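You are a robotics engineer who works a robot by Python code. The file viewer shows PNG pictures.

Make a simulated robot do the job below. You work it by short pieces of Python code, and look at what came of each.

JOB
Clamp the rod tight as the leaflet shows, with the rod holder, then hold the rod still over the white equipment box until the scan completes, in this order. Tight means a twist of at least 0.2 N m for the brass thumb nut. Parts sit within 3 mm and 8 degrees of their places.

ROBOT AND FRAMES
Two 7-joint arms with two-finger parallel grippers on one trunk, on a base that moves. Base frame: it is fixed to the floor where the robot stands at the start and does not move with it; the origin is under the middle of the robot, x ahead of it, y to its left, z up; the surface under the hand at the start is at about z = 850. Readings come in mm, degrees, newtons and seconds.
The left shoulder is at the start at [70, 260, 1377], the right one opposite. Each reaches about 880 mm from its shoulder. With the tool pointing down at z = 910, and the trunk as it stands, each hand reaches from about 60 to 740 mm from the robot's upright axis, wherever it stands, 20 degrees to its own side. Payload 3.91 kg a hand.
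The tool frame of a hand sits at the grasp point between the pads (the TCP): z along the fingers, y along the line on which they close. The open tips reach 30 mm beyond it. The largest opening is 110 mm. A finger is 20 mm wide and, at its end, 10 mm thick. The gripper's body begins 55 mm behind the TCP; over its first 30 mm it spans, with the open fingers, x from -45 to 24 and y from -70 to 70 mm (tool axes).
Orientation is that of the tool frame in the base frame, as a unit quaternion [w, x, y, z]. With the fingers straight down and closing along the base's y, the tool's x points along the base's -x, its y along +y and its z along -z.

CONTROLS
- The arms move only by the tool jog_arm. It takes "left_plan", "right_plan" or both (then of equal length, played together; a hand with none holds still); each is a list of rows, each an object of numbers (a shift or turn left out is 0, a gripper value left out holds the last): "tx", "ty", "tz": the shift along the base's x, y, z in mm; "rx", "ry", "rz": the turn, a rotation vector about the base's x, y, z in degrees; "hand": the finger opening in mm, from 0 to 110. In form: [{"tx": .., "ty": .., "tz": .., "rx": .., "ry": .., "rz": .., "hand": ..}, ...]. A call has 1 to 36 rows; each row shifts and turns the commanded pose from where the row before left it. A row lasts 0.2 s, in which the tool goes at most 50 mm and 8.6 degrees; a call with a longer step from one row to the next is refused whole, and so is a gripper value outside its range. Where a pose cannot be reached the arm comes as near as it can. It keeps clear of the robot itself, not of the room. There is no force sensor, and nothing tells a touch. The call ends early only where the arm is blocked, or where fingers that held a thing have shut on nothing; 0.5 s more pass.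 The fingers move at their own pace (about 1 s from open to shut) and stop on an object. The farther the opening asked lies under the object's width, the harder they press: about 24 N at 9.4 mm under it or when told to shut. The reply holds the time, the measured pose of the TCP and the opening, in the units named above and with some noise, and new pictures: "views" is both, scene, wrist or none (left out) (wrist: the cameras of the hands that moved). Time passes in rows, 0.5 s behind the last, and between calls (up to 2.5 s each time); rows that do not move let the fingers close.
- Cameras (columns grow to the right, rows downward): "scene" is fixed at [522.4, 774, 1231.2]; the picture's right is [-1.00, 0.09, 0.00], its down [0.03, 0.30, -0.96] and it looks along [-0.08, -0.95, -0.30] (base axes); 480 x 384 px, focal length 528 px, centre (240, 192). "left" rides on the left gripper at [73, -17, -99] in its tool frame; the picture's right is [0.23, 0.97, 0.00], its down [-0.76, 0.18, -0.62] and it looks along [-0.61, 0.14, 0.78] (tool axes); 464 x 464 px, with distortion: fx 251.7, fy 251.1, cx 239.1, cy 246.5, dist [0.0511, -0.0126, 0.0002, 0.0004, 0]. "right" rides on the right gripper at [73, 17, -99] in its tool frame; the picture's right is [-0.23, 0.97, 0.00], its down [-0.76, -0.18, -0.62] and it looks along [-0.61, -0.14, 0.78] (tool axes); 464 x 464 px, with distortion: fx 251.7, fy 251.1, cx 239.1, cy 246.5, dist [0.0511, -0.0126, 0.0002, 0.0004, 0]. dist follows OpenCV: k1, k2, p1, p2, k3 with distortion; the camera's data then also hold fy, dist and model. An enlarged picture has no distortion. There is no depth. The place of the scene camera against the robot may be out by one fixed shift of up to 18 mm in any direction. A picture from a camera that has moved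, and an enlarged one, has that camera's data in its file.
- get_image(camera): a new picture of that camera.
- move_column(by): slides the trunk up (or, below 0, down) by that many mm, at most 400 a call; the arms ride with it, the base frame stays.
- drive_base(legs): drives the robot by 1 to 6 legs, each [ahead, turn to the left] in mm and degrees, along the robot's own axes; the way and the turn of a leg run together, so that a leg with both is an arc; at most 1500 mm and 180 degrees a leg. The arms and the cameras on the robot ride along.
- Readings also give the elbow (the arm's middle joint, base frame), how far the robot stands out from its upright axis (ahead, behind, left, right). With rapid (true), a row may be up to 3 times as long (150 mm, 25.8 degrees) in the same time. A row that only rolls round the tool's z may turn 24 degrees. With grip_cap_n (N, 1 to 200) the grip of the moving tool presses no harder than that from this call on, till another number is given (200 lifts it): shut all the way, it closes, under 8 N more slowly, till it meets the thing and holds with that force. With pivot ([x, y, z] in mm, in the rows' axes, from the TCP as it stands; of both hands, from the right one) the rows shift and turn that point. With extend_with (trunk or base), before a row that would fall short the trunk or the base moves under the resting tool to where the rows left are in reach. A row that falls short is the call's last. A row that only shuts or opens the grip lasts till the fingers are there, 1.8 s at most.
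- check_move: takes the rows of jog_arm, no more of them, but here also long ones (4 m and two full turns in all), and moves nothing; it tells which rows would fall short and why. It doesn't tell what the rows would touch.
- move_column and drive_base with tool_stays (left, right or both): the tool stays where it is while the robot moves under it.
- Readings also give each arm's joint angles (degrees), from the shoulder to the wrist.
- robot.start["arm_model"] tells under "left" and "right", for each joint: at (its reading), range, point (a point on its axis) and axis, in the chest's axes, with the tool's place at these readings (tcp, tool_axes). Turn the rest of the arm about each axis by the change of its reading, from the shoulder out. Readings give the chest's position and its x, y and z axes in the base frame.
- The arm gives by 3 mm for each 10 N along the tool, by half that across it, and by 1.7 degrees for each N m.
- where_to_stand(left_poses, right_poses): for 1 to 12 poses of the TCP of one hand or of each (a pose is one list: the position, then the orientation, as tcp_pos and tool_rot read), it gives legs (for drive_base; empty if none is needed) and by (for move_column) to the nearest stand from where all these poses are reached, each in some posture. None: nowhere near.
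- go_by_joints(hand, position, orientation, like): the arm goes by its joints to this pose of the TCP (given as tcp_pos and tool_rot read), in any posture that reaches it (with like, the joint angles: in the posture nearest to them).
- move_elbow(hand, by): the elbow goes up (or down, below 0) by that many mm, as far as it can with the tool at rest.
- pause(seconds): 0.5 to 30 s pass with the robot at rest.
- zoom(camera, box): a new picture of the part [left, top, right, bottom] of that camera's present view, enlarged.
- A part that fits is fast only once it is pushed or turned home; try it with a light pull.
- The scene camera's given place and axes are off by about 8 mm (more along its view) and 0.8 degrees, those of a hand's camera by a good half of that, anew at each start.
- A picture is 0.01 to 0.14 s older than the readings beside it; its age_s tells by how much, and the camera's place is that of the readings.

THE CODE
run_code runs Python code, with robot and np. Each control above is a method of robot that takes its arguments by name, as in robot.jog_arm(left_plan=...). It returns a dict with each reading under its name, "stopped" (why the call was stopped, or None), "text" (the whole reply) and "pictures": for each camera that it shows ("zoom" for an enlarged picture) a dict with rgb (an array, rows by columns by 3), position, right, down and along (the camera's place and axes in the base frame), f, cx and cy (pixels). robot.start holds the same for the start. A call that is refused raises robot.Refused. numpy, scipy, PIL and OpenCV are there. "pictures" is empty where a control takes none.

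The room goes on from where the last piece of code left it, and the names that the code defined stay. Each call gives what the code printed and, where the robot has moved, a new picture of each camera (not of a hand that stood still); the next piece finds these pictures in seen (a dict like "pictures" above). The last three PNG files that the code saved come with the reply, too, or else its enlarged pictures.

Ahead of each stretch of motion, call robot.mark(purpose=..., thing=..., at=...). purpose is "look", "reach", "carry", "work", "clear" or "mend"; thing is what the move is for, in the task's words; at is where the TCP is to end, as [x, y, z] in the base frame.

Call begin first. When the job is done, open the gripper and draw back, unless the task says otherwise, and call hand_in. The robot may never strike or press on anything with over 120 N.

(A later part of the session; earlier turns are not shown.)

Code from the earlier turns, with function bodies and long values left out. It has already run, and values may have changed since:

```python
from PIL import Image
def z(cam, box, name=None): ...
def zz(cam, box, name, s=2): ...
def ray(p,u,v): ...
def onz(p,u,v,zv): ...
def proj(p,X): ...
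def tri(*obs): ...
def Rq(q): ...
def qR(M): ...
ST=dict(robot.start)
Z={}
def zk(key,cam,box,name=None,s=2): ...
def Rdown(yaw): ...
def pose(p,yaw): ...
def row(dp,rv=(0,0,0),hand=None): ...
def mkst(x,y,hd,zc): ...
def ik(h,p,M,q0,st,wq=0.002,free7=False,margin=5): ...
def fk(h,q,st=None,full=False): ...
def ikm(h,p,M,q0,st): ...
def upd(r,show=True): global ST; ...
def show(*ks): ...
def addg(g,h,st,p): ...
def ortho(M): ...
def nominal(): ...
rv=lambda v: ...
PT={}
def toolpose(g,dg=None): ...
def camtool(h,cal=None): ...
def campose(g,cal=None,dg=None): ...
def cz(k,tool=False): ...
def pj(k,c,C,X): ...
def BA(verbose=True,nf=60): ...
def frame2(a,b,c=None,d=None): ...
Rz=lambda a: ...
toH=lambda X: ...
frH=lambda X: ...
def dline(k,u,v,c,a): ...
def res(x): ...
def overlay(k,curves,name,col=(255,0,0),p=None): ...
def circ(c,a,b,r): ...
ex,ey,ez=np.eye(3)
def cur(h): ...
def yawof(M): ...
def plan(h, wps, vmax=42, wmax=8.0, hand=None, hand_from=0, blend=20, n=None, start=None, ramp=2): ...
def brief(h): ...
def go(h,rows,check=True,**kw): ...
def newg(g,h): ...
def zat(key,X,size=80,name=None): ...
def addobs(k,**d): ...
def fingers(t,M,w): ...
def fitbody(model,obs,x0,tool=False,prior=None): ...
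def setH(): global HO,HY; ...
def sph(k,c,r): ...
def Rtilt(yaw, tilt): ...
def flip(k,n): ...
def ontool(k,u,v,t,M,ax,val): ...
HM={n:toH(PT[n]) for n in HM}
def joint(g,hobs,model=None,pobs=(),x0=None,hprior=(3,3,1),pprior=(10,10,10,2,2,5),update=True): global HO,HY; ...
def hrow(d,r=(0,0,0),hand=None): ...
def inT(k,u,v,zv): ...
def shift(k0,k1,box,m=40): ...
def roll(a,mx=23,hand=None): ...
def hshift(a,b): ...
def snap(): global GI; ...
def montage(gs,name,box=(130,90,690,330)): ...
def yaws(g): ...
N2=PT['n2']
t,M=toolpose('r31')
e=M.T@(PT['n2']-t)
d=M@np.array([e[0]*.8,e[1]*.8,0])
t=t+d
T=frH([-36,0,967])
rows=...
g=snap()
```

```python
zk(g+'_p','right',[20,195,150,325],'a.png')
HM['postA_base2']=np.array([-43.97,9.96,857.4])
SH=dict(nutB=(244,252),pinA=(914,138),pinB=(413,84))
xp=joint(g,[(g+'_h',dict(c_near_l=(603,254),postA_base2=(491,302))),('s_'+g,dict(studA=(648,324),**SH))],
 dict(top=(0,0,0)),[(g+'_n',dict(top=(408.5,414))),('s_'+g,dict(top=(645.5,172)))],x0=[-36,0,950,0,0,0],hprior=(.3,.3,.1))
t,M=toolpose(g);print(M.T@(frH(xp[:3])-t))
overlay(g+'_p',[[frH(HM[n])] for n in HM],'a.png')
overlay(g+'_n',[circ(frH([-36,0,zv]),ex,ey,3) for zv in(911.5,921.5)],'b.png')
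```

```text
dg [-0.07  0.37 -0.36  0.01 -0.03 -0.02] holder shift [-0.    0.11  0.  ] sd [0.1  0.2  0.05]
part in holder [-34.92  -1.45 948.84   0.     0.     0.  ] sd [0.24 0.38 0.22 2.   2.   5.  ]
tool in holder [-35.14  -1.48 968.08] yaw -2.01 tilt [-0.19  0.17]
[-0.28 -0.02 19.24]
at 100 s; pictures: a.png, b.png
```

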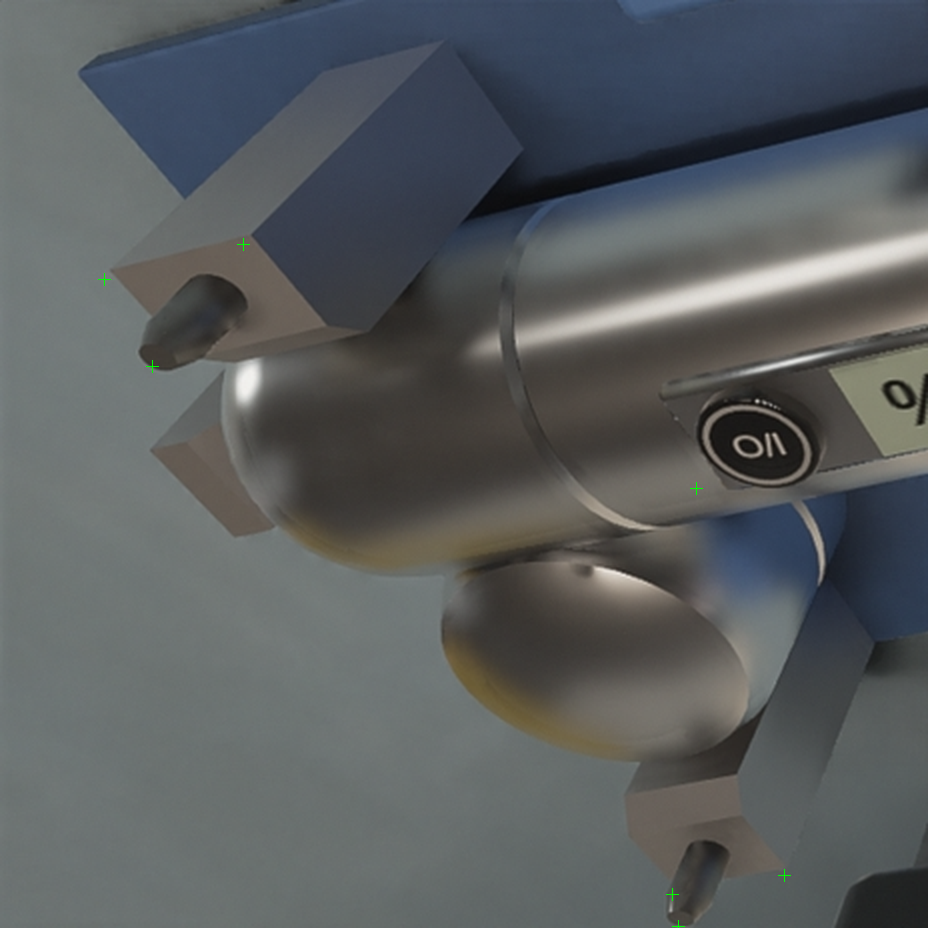

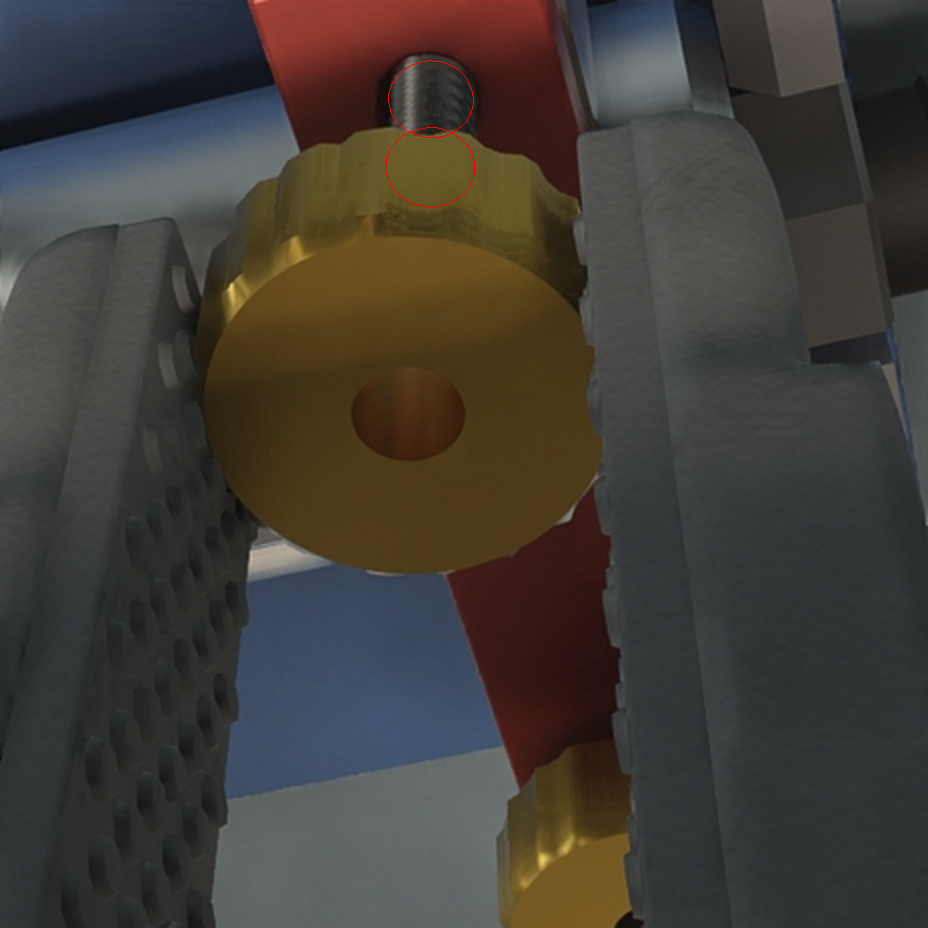

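```python
HM['studA0']=np.array([-36,0,911.5])
xp=joint(g,[(g+'_h',dict(c_near_l=(603,254),postA_base2=(491,302))),(g+'_n',dict(studA0=(433.5,94))),(g+'_p',dict(ppA_nr=(110,271),ppA_nl=(251,235),pinA=(157,358),ppB_fl=(786,870),pinB=(680,919))),('s_'+g,dict(studA=(648,324),**SH))],
 dict(top=(0,0,0)),[(g+'_n',dict(top=(408.5,414))),('s_'+g,dict(top=(645.5,172)))],x0=[-36,0,950,0,0,0],hprior=(.3,.3,.1))
t,M=toolpose(g);print(M.T@(frH(xp[:3])-t))
d=np.array([-36-xp[0],-xp[1],940.7-xp[2]]);print(d)
r=go('right',[hrow(d*[.6,.6,.45]),hrow(d*[.3,.3,.4]),hrow(d*[0,0,.15])])
g0=g;g=snap();zk(g+'_h','right',[130,80,350,300],'b.png');zk(g+'_p','right',[10,195,140,325],'a.png');Image.fromarray(Z['s_'+g]['rgb']).save('c.png');print(g,shift('s_'+g0,'s_'+g,(515,60,620,150),60))
```

```text
res r32_h postA_base2 [ 1.28 -2.64]
dg [-0.22  0.44  0.45 -0.07 -0.    0.1 ] holder shift [-0.03  0.11 -0.  ] sd [0.09 0.2  0.05]
part in holder [-34.62  -1.72 948.87   0.     0.     0.  ] sd [0.18 0.21 0.2  2.   2.   5.  ]
tool in holder [-35.23  -1.56 968.89] yaw -1.88 tilt [-0.18  0.08]
[-0.69 -0.17 20.02]
[-1.38  1.72 -8.17]
right t 101.0 pos [455.6 -98.5 960.7] yaw -26.24 tilt [-0.2   0.16] w 23.1 q [81.9, -10.8, -114.7, 99.5, -68.1, -11.5, -153.5] chest [107.3, -19.2, 1380.5] stopped None
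r33 [ 8.48 55.8   0.87]
at 101 s; pictures: scene, right, b.png, a.png, c.png
```

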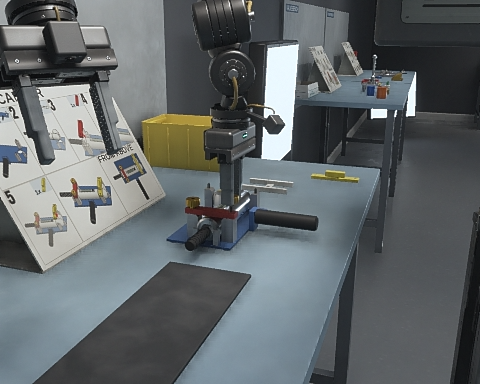

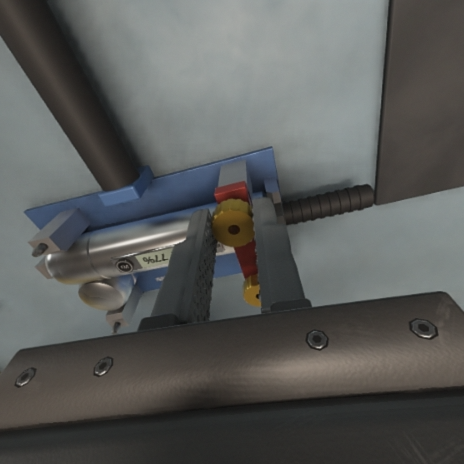

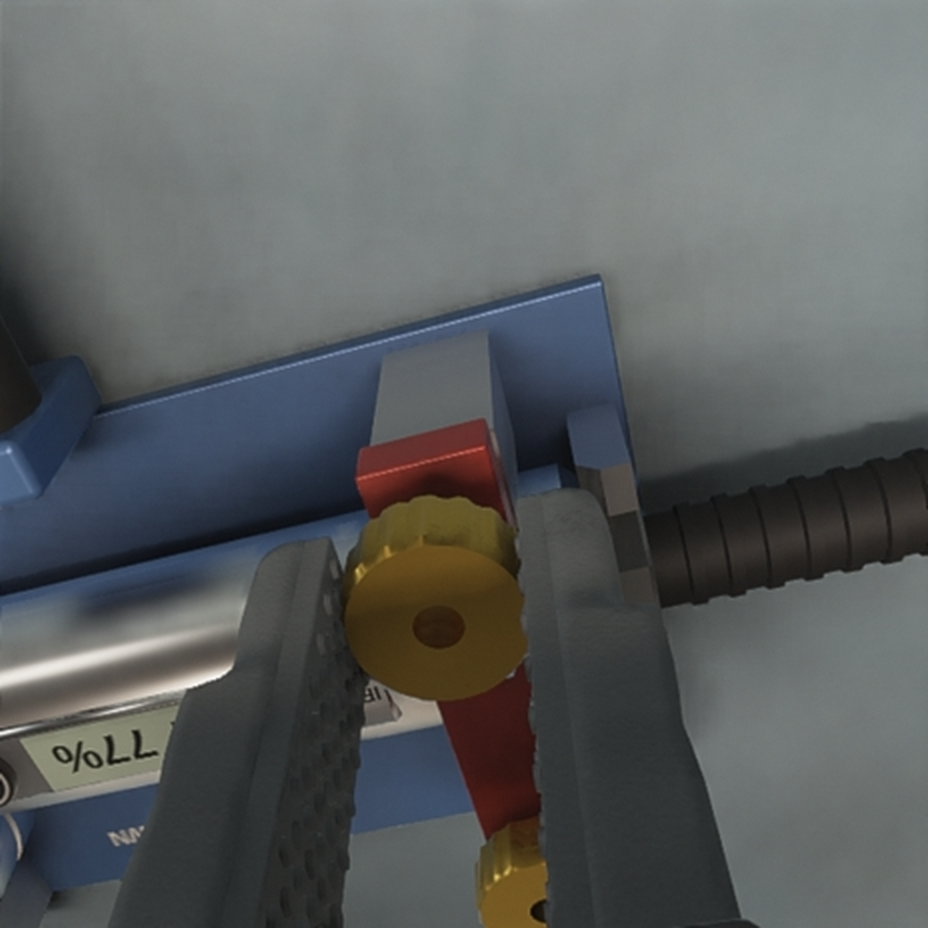

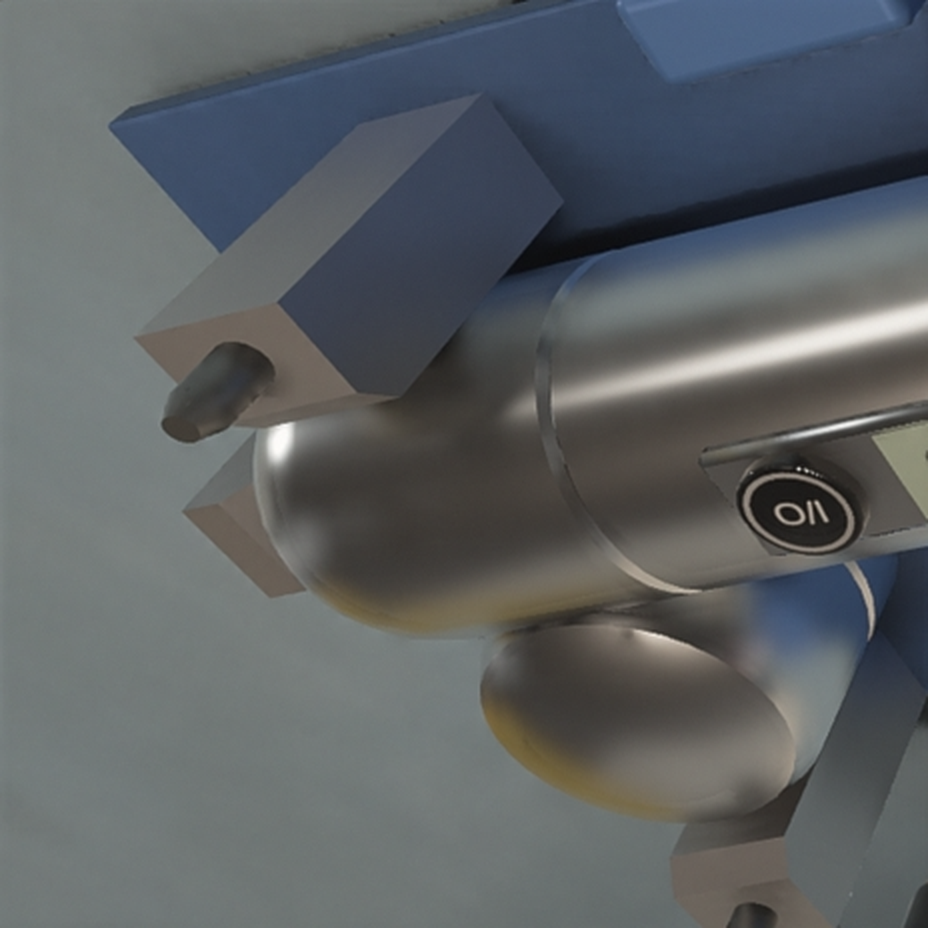

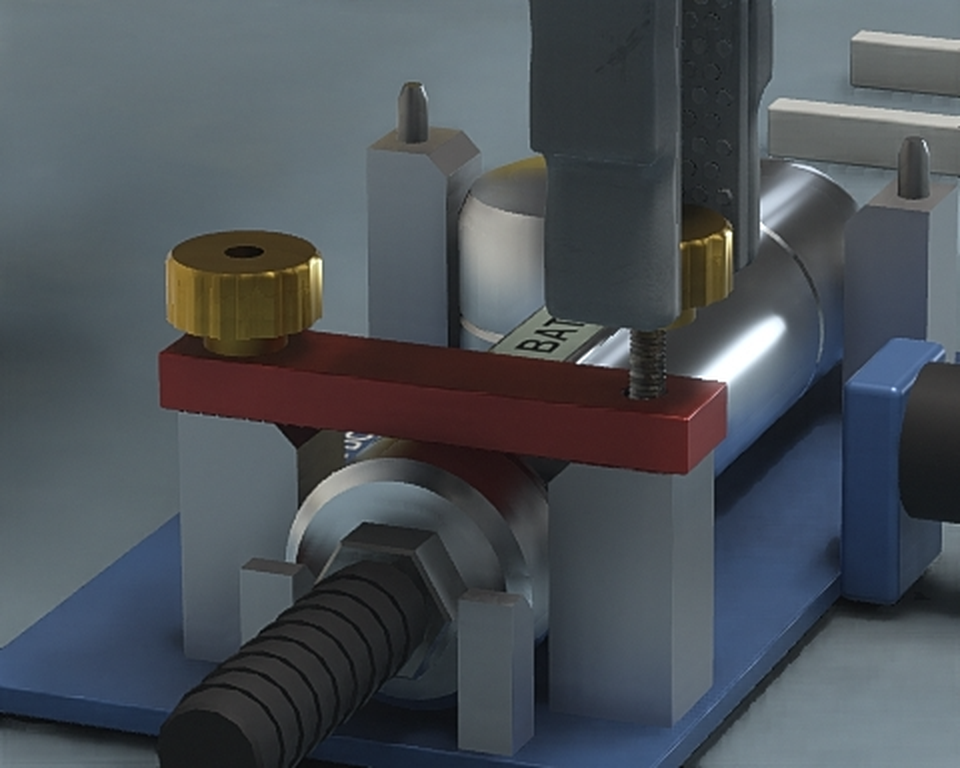

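```python
xp=joint(g,[(g+'_h',dict(c_near_l=(601,282),postA_base2=(487,332))),(g+'_p',dict(ppA_nr=(134,338),ppA_nl=(278,302),pinA=(182,430))),('s_'+g,SH)],
 dict(top=(0,0,0)),[(g+'_n',dict(top=(408.5,414))),('s_'+g,dict(top=(654,227)))],x0=[-36,0,940,0,0,0],hprior=(.1,.1,.05))
d=np.array([-36-xp[0],-xp[1],931.5-2.5-xp[2]]);print(d)
assert np.hypot(*d[:2])<2.2
robot.mark(purpose='work',thing='brass thumb nut',at=frH([-36,0,947]).tolist())
r=go('right',[hrow((d[0]*.9,d[1]*.9,-1.2))]+[hrow((0,0,(d[2]+1.2)*f)) for f in(.2,.3,.3,.2)])
g0=g;g=snap();show(g+'_n','s_'+g);print(g,shift('s_'+g0,'s_'+g,(520,110,620,200),80),shift('s_'+g0,'s_'+g,(150,220,330,350)))
```

```text
res r33_h c_near_l [1.83 2.7 ]
  res r33_h postA_base2 [ 0.47 -2.73]
dg [-1.07  0.85 -0.37 -0.05 -0.01  0.08] holder shift [-0. -0.  0.] sd [0.08 0.1  0.04]
part in holder [-36.78  -0.   940.25   0.     0.     0.  ] sd [0.21 0.32 0.21 2.   2.   5.  ]
tool in holder [-37.65   0.24 960.62] yaw -1.94 tilt [-0.18  0.02]
[  0.78   0.   -11.25]
right t 102.2 pos [455.8 -98.2 950.7] yaw -26.24 tilt [-0.09  0.14] w 23.1 q [80.8, -10.9, -115.6, 98.2, -67.4, -12.1, -154.5] chest [106.9, -19.4, 1380.7] stopped None
r34 [-2.28  1.66  0.84] [1.46 0.37 0.97]
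at 102 s; pictures: scene, right, a.png, b.png
```

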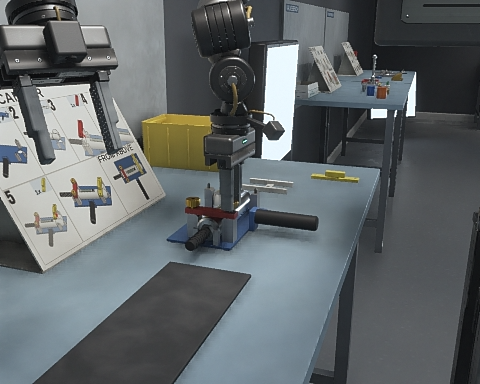

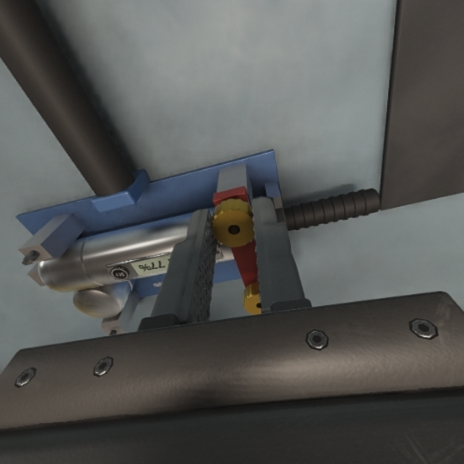

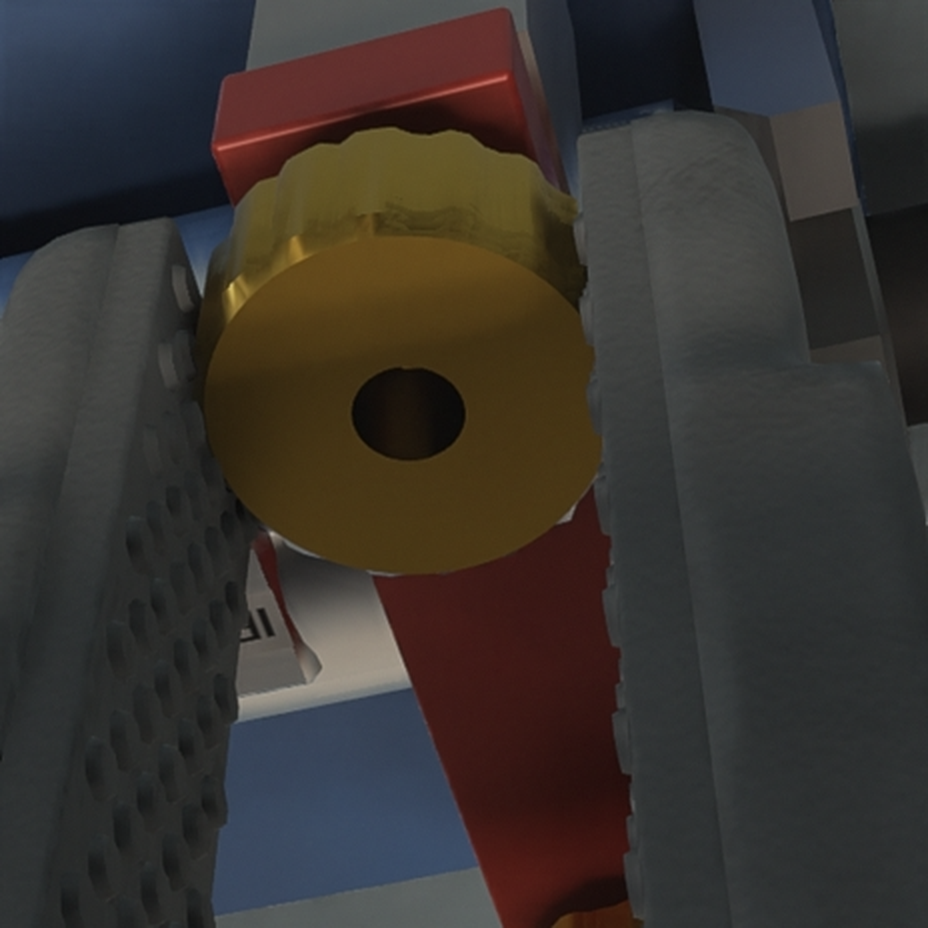

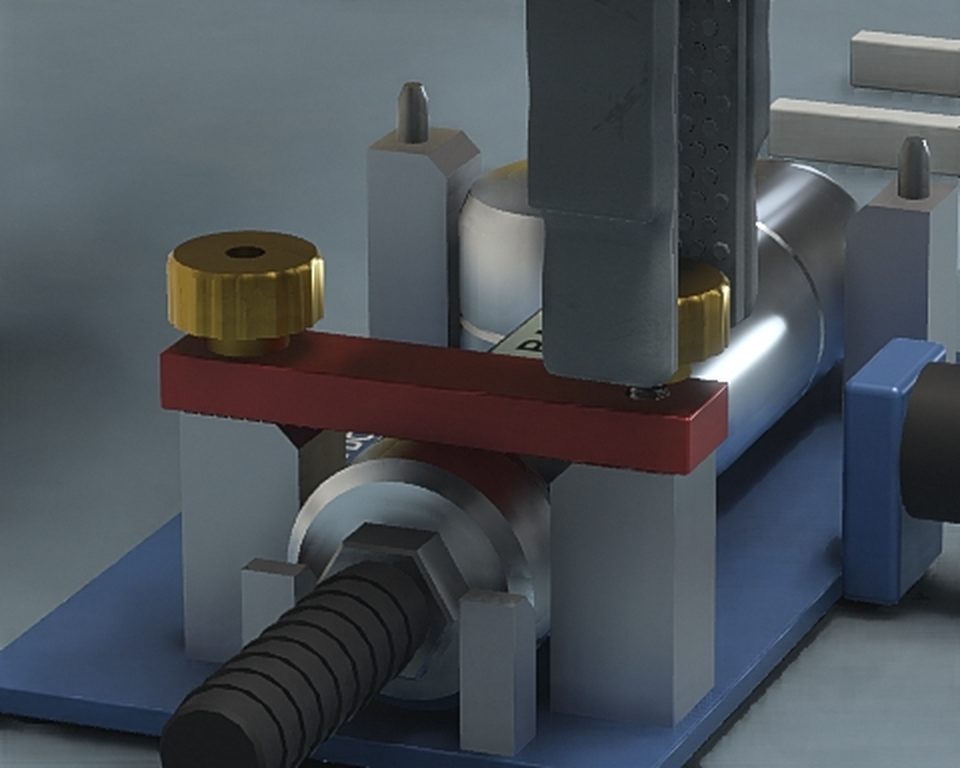

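```python
r=go('right',[row((0,0,-0.7))]+roll(-320)+[row((0,0,1.0),hand=36),row((0,0,0),hand=36)]+roll(320))
g0=g;g=snap();show(g+'_n','s_'+g)
def hshift(a,b):return shift(a,b,(150,220,330,350)),shift(a,b,(870,130,958,220))
print(g,hshift('s_'+g0,'s_'+g))
```

```text
right t 109.3 pos [455.1 -97.8 951.2] yaw -26.35 tilt [-0.47 -0.01] w 36.6 q [85.5, -13.5, -121.7, 99.3, -60.2, -8.7, -151.7] chest [106.5, -17.1, 1380.3] stopped None
r35 (array([0.05, 0.04, 0.99]), array([0.01, 0.01, 1.  ]))
at 109 s; pictures: scene, right, a.png, b.png
```

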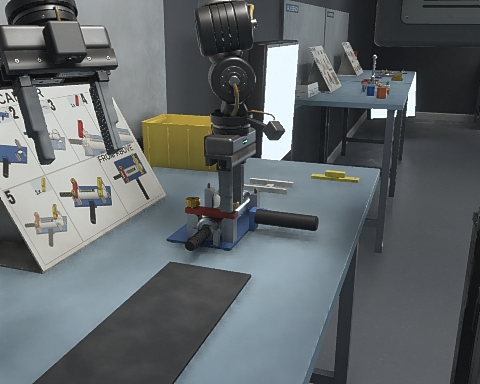

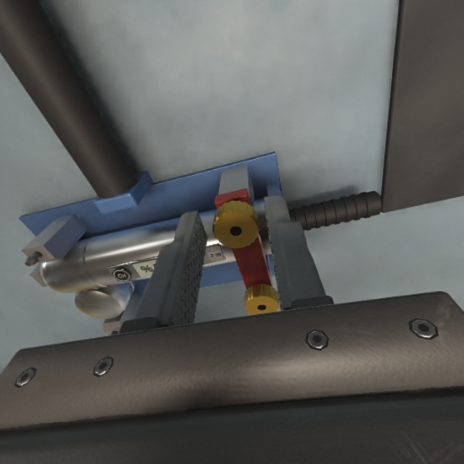

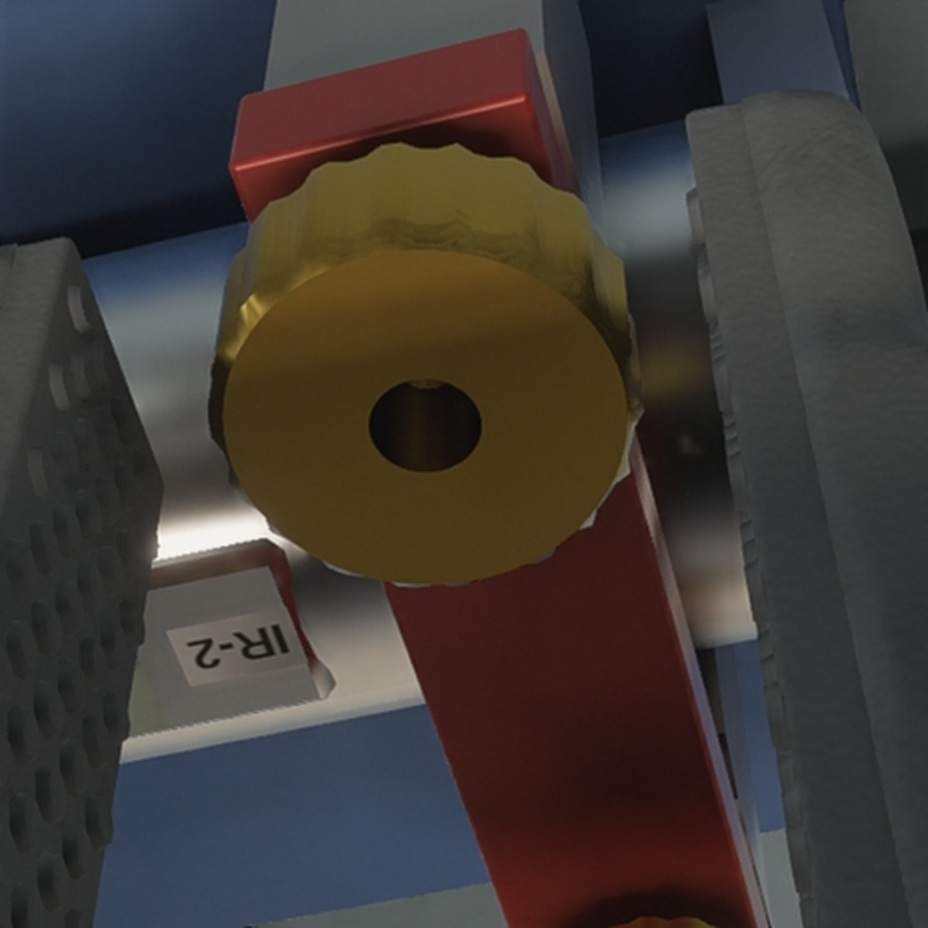

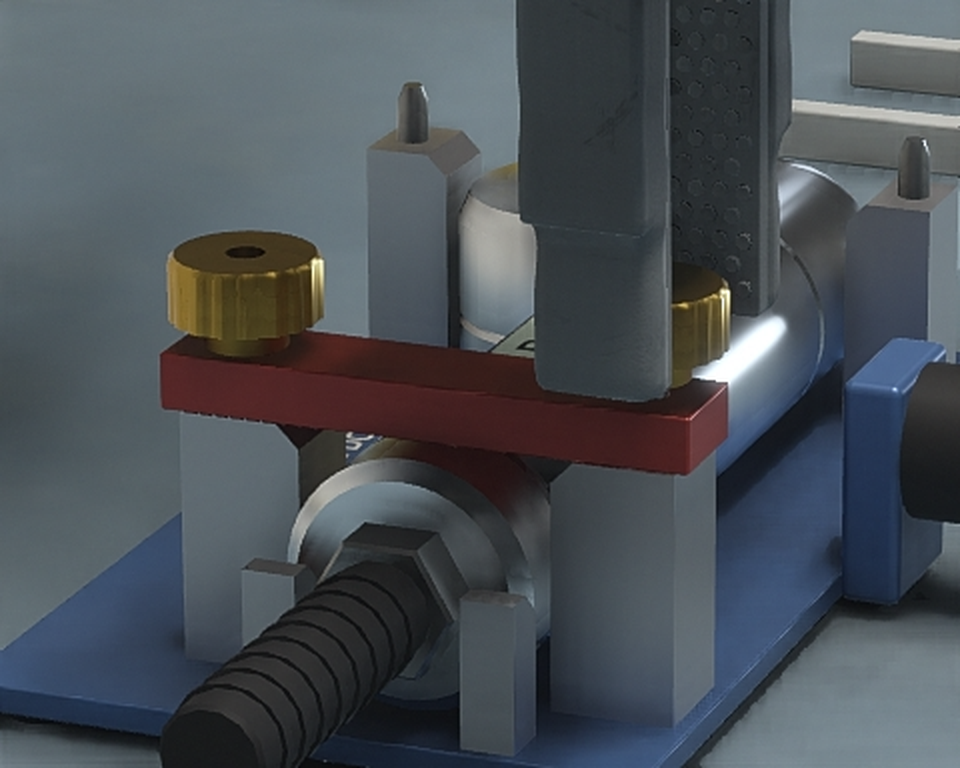

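```python
e=inT(g+'_n',426,426,19.8);t,M=cur('right');d=M@np.array([e[0]*.7,e[1]*.7,0]);print(e)
for i in range(3):
    pre=[row(d)] if i==0 else []
    back=[row((0,0,0),hand=36)]+roll(320 if i<2 else 280)
    r=go('right',pre+[row((0,0,0),hand=0),row((0,0,-1.0))]+roll(-320)+back)
    g0=g;g=snap();s1,s2=hshift('s_'+g0,'s_'+g);print(g,s1,s2)
    if max(np.abs(s1[:2]).max(),np.abs(s2[:2]).max())>8:break
show(g+'_n','s_'+g)
```

```text
[-1.75  0.69 19.8 ]
right t 117.2 pos [455.8 -97.4 948.7] yaw -26.24 tilt [-0.25 -0.06] w 36.6 q [84.4, -13.4, -121.4, 98.2, -60.9, -9.2, -152.7] chest [106.7, -18.1, 1382.6] stopped None
r36 [-0.9  -0.06  0.99] [-0.25  0.14  0.98]
right t 125.2 pos [456.5 -97.4 946.5] yaw -26.01 tilt [-0.36 -0.03] w 36.6 q [83.8, -13.0, -120.5, 98.1, -61.9, -9.7, -153.3] chest [108.1, -19.0, 1380.9] stopped None
r37 [-2.59 -0.01  0.98] [-0.63  0.12  0.97]
right t 132.5 pos [457.1 -97.2 946.5] yaw -66.24 tilt [-0.19  0.13] w 36.6 q [82.3, -12.2, -119.1, 97.6, -63.5, -10.7, -114.1] chest [106.9, -18.5, 1382.0] stopped None
r38 [-2.59  0.12  0.97] [-0.64  0.22  0.96]
at 133 s; pictures: scene, right, a.png, b.png
```

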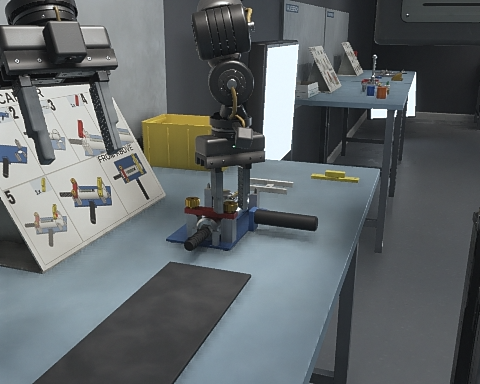

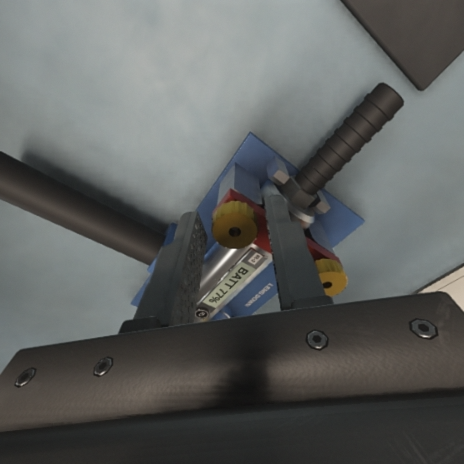

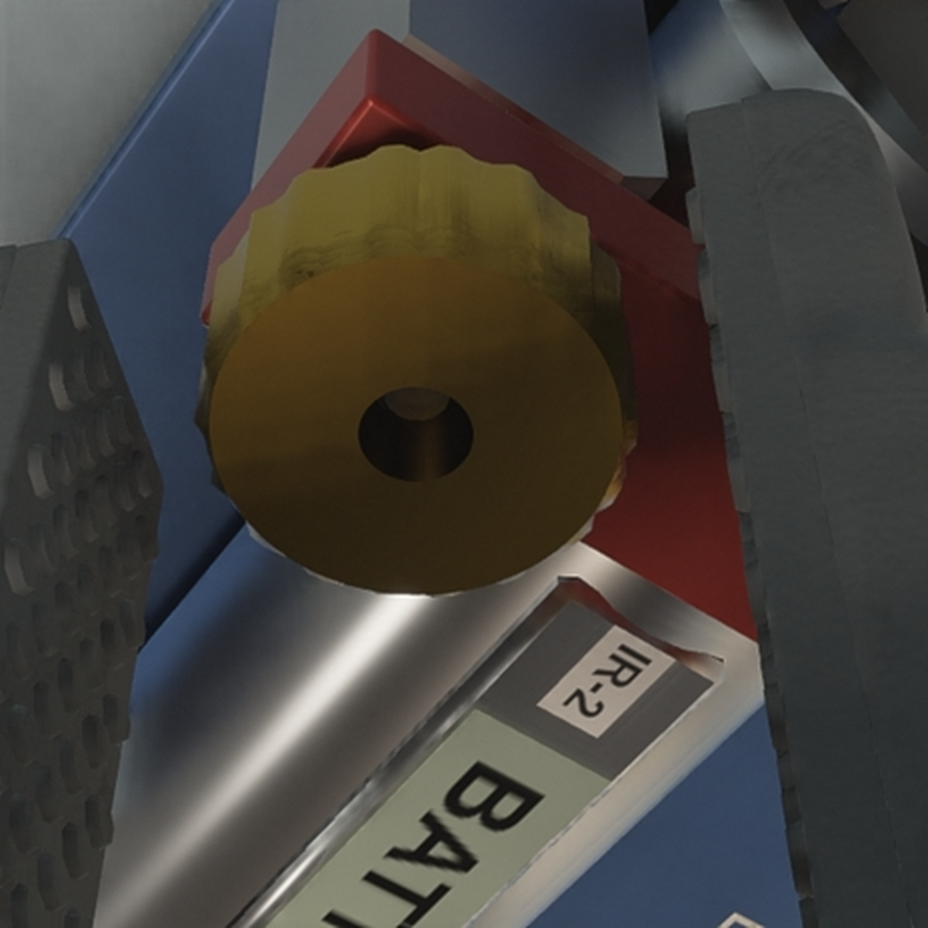

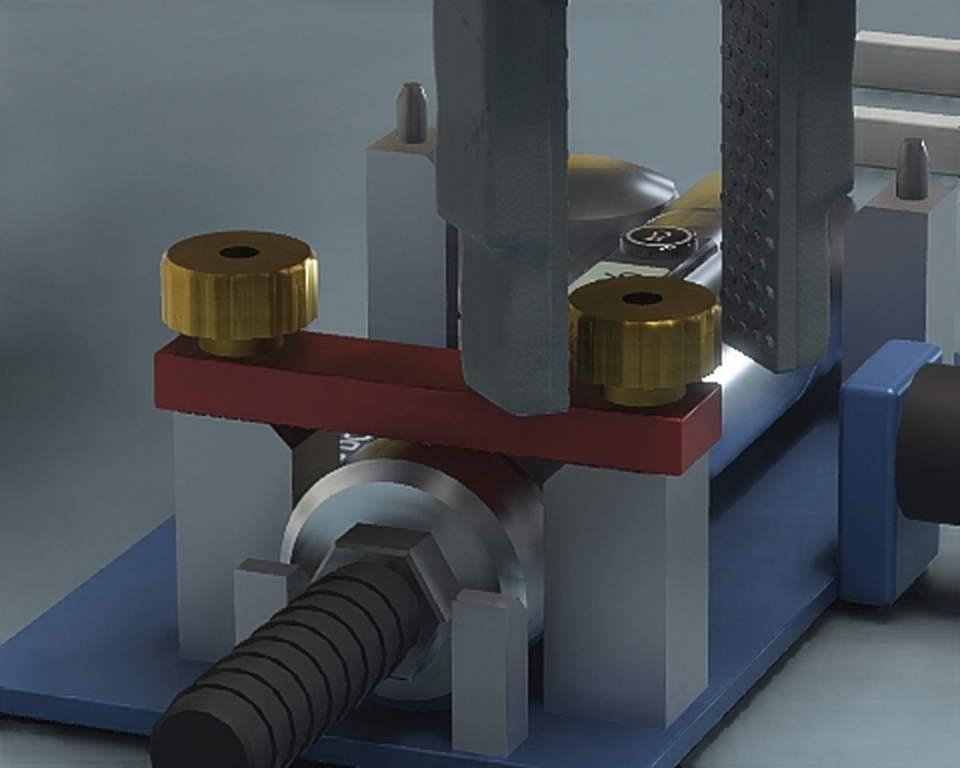

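```python
t,M=cur('right')
r=go('right',[row(M@np.array([-.9,.2,0]),hand=0),row((0,0,0),hand=0)]);gs=[snap()]
r=go('right',[row((0,0,-3.3))]+roll(-150));gs.append(snap())
r=go('right',roll(-36));gs.append(snap())
for g,a_ in zip(gs,(0,150,186)):print(g,np.array(yaws(g))+a_,hshift('s_'+gs[0],'s_'+g))
montage(gs,'a.png');Image.fromarray(Z['s_'+gs[-1]]['rgb']).save('b.png')
```

```text
right t 133.5 pos [457.4 -98.4 947. ] yaw -66.17 tilt [-0.19  0.13] w 23.4 q [82.5, -12.1, -119.1, 97.6, -63.4, -10.6, -114.3] chest [106.9, -18.2, 1382.1] stopped None
right t 135.8 pos [457.1 -98.3 946.5] yaw 143.75 tilt [ 0.47 -0.03] w 23.4 q [78.1, -10.1, -113.1, 97.0, -70.5, -14.5, 33.7] chest [107.0, -18.2, 1381.4] stopped None
right t 136.5 pos [457.6 -97.9 945.7] yaw 107.98 tilt [ 0.28 -0.2 ] w 23.4 q [77.2, -9.9, -111.9, 96.7, -72.1, -15.1, 69.2] chest [108.7, -16.7, 1381.2] stopped None
r39 [-66.17 -66.28 -66.24] (array([0., 0., 1.]), array([0., 0., 1.]))
r40 [293.75 293.75 293.77] (array([ 0.07, -0.04,  0.98]), array([ 0., -0.,  1.]))
r41 [293.98 294.07 293.95] (array([ 0.06, -0.05,  0.99]), array([ 0.01, -0.01,  1.  ]))
at 137 s; pictures: scene, right, a.png, b.png
```

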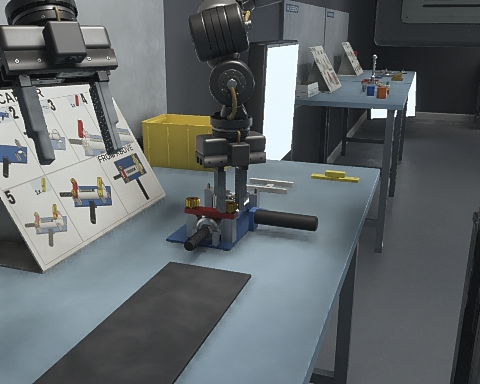

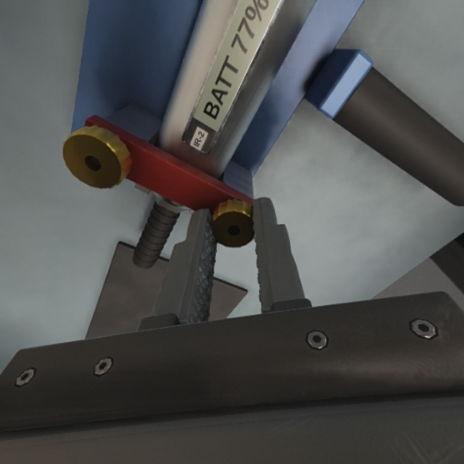

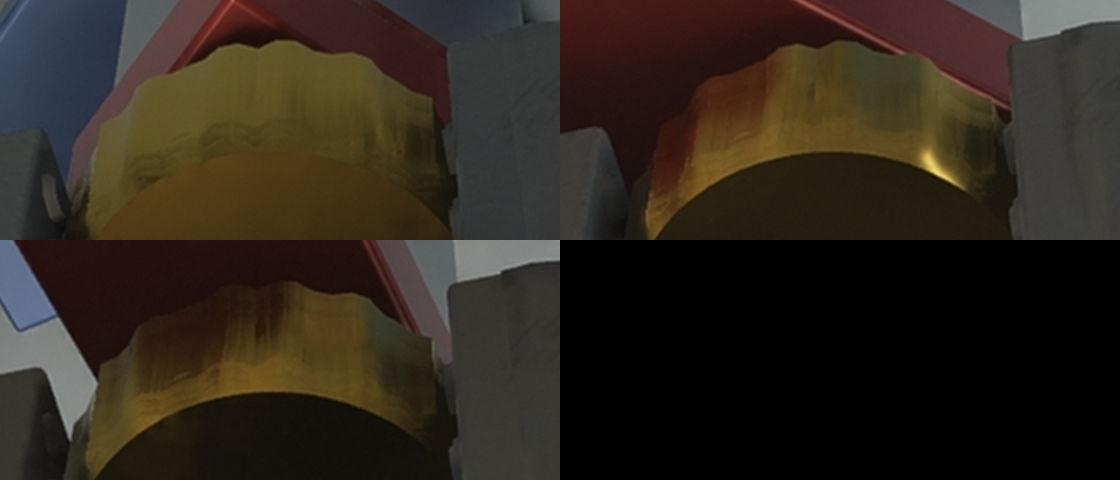

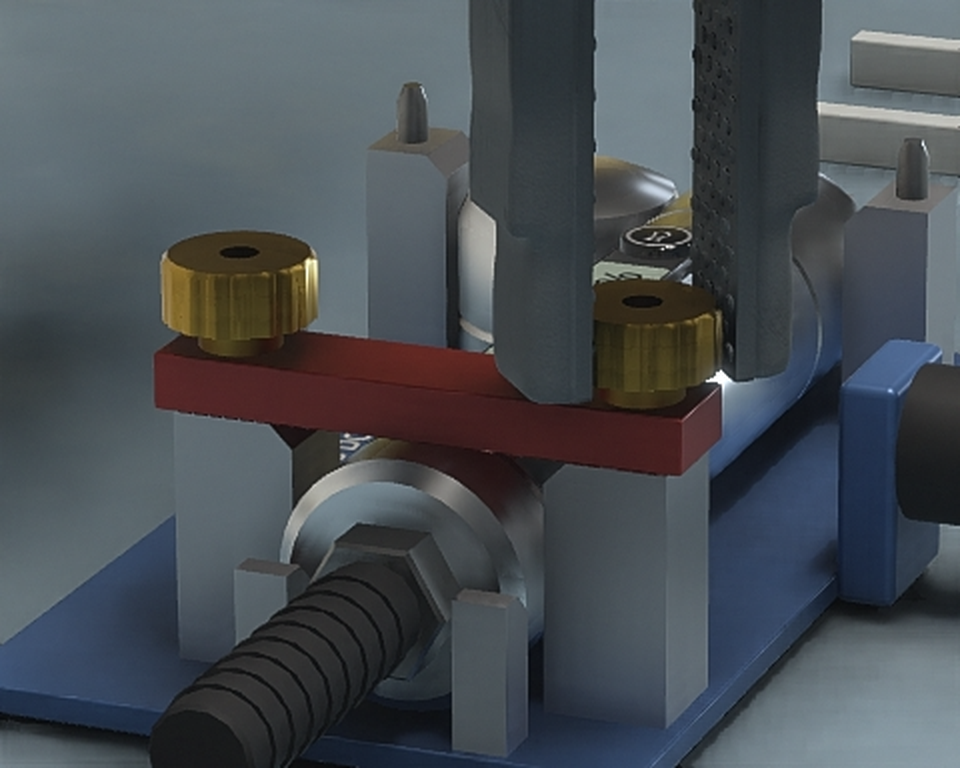

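```python
r=go('right',roll(-25));gs.append(snap())
for g,a_ in zip(gs,(0,150,186,211)):print(g,np.array(yaws(g))+a_,hshift('s_'+gs[0],'s_'+g))
montage(gs,'a.png');Image.fromarray(Z['s_'+gs[-1]]['rgb']).save('b.png')
```

```text
right t 137.4 pos [457.8 -98.1 945.5] yaw 83.68 tilt [-0.02 -0.32] w 23.5 q [77.0, -9.9, -111.7, 96.1, -72.4, -14.7, 93.1] chest [107.0, -17.5, 1381.1] stopped None
r39 [-66.17 -66.28 -66.24] (array([0., 0., 1.]), array([0., 0., 1.]))
r40 [293.75 293.75 293.77] (array([ 0.07, -0.04,  0.98]), array([ 0., -0.,  1.]))
r41 [293.98 294.07 293.95] (array([ 0.06, -0.05,  0.99]), array([ 0.01, -0.01,  1.  ]))
r42 [294.68 294.66 294.53] (array([ 0.06, -0.04,  0.99]), array([ 0.02, -0.01,  1.  ]))
at 137 s; pictures: scene, right, a.png, b.png
```

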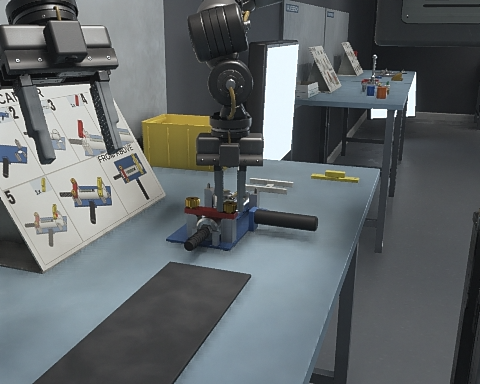

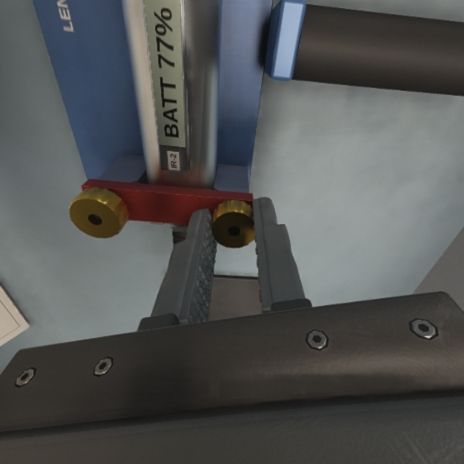

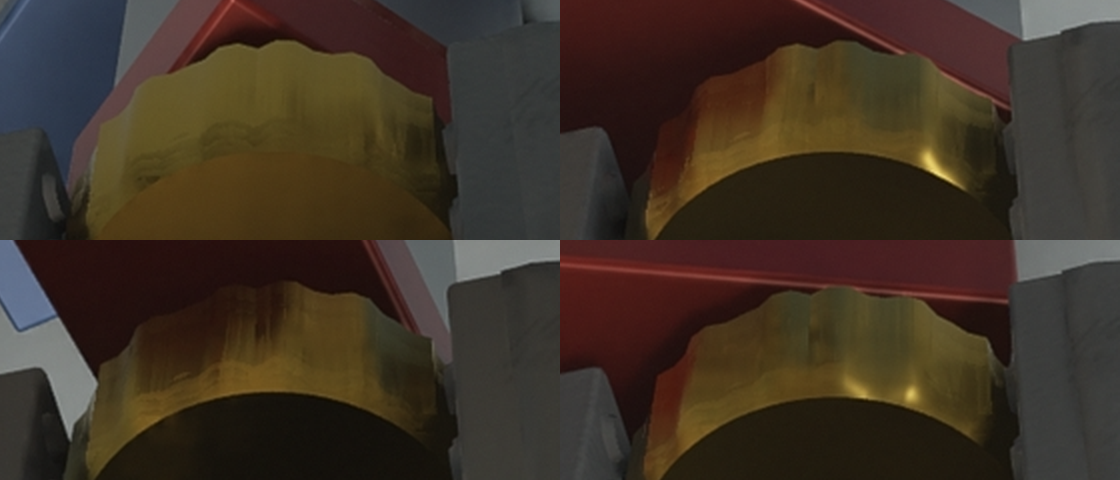

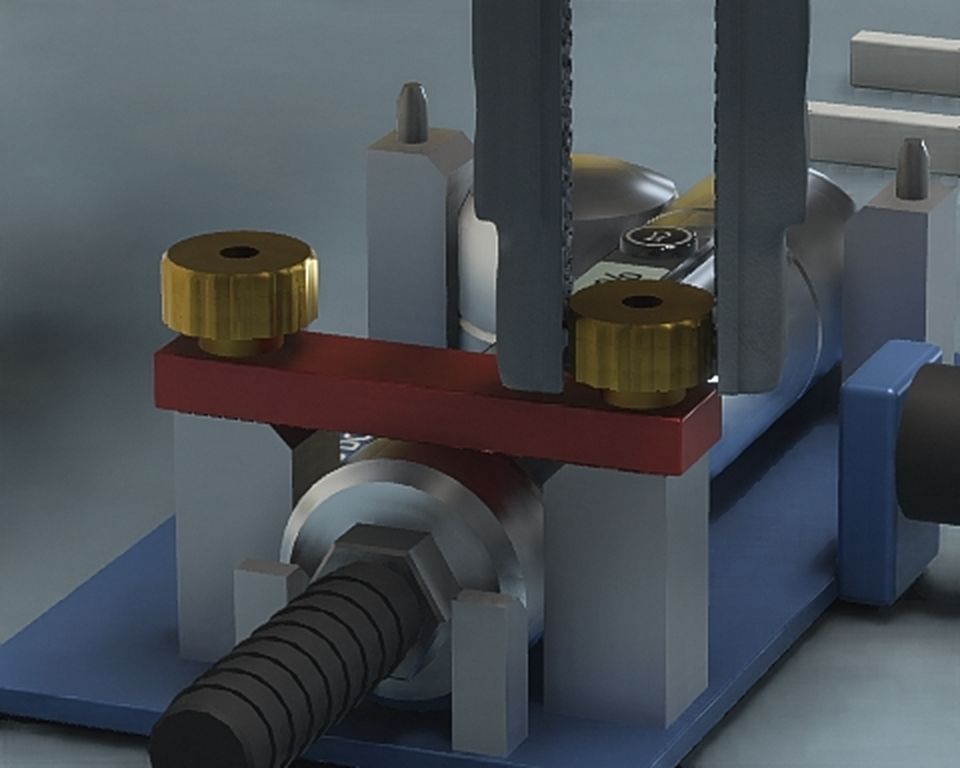

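```python
t,M=cur('right')
robot.mark(purpose='clear',thing='brass thumb nut',at=(t+[0,0,40]).tolist())
r=go('right',[row((0,0,3),hand=40),row((0,0,0),hand=40)]);g=snap();print(g,np.array(yaws(g))+211)
zk(g+'_all','right',[50,0,400,350],'b.png');show('r31_y');Image.fromarray(Z['s_'+g]['rgb']).save('c.png')
```

```text
right t 137.9 pos [457.9 -99.5 944.1] yaw 82.62 tilt [-0.11 -0.4 ] w 40.5 q [77.0, -9.7, -111.6, 96.4, -72.5, -14.8, 94.0] chest [109.1, -18.7, 1380.3] stopped None
r43 [293.62 293.79 293.71]
at 138 s; pictures: scene, right, b.png, a.png, c.png
```

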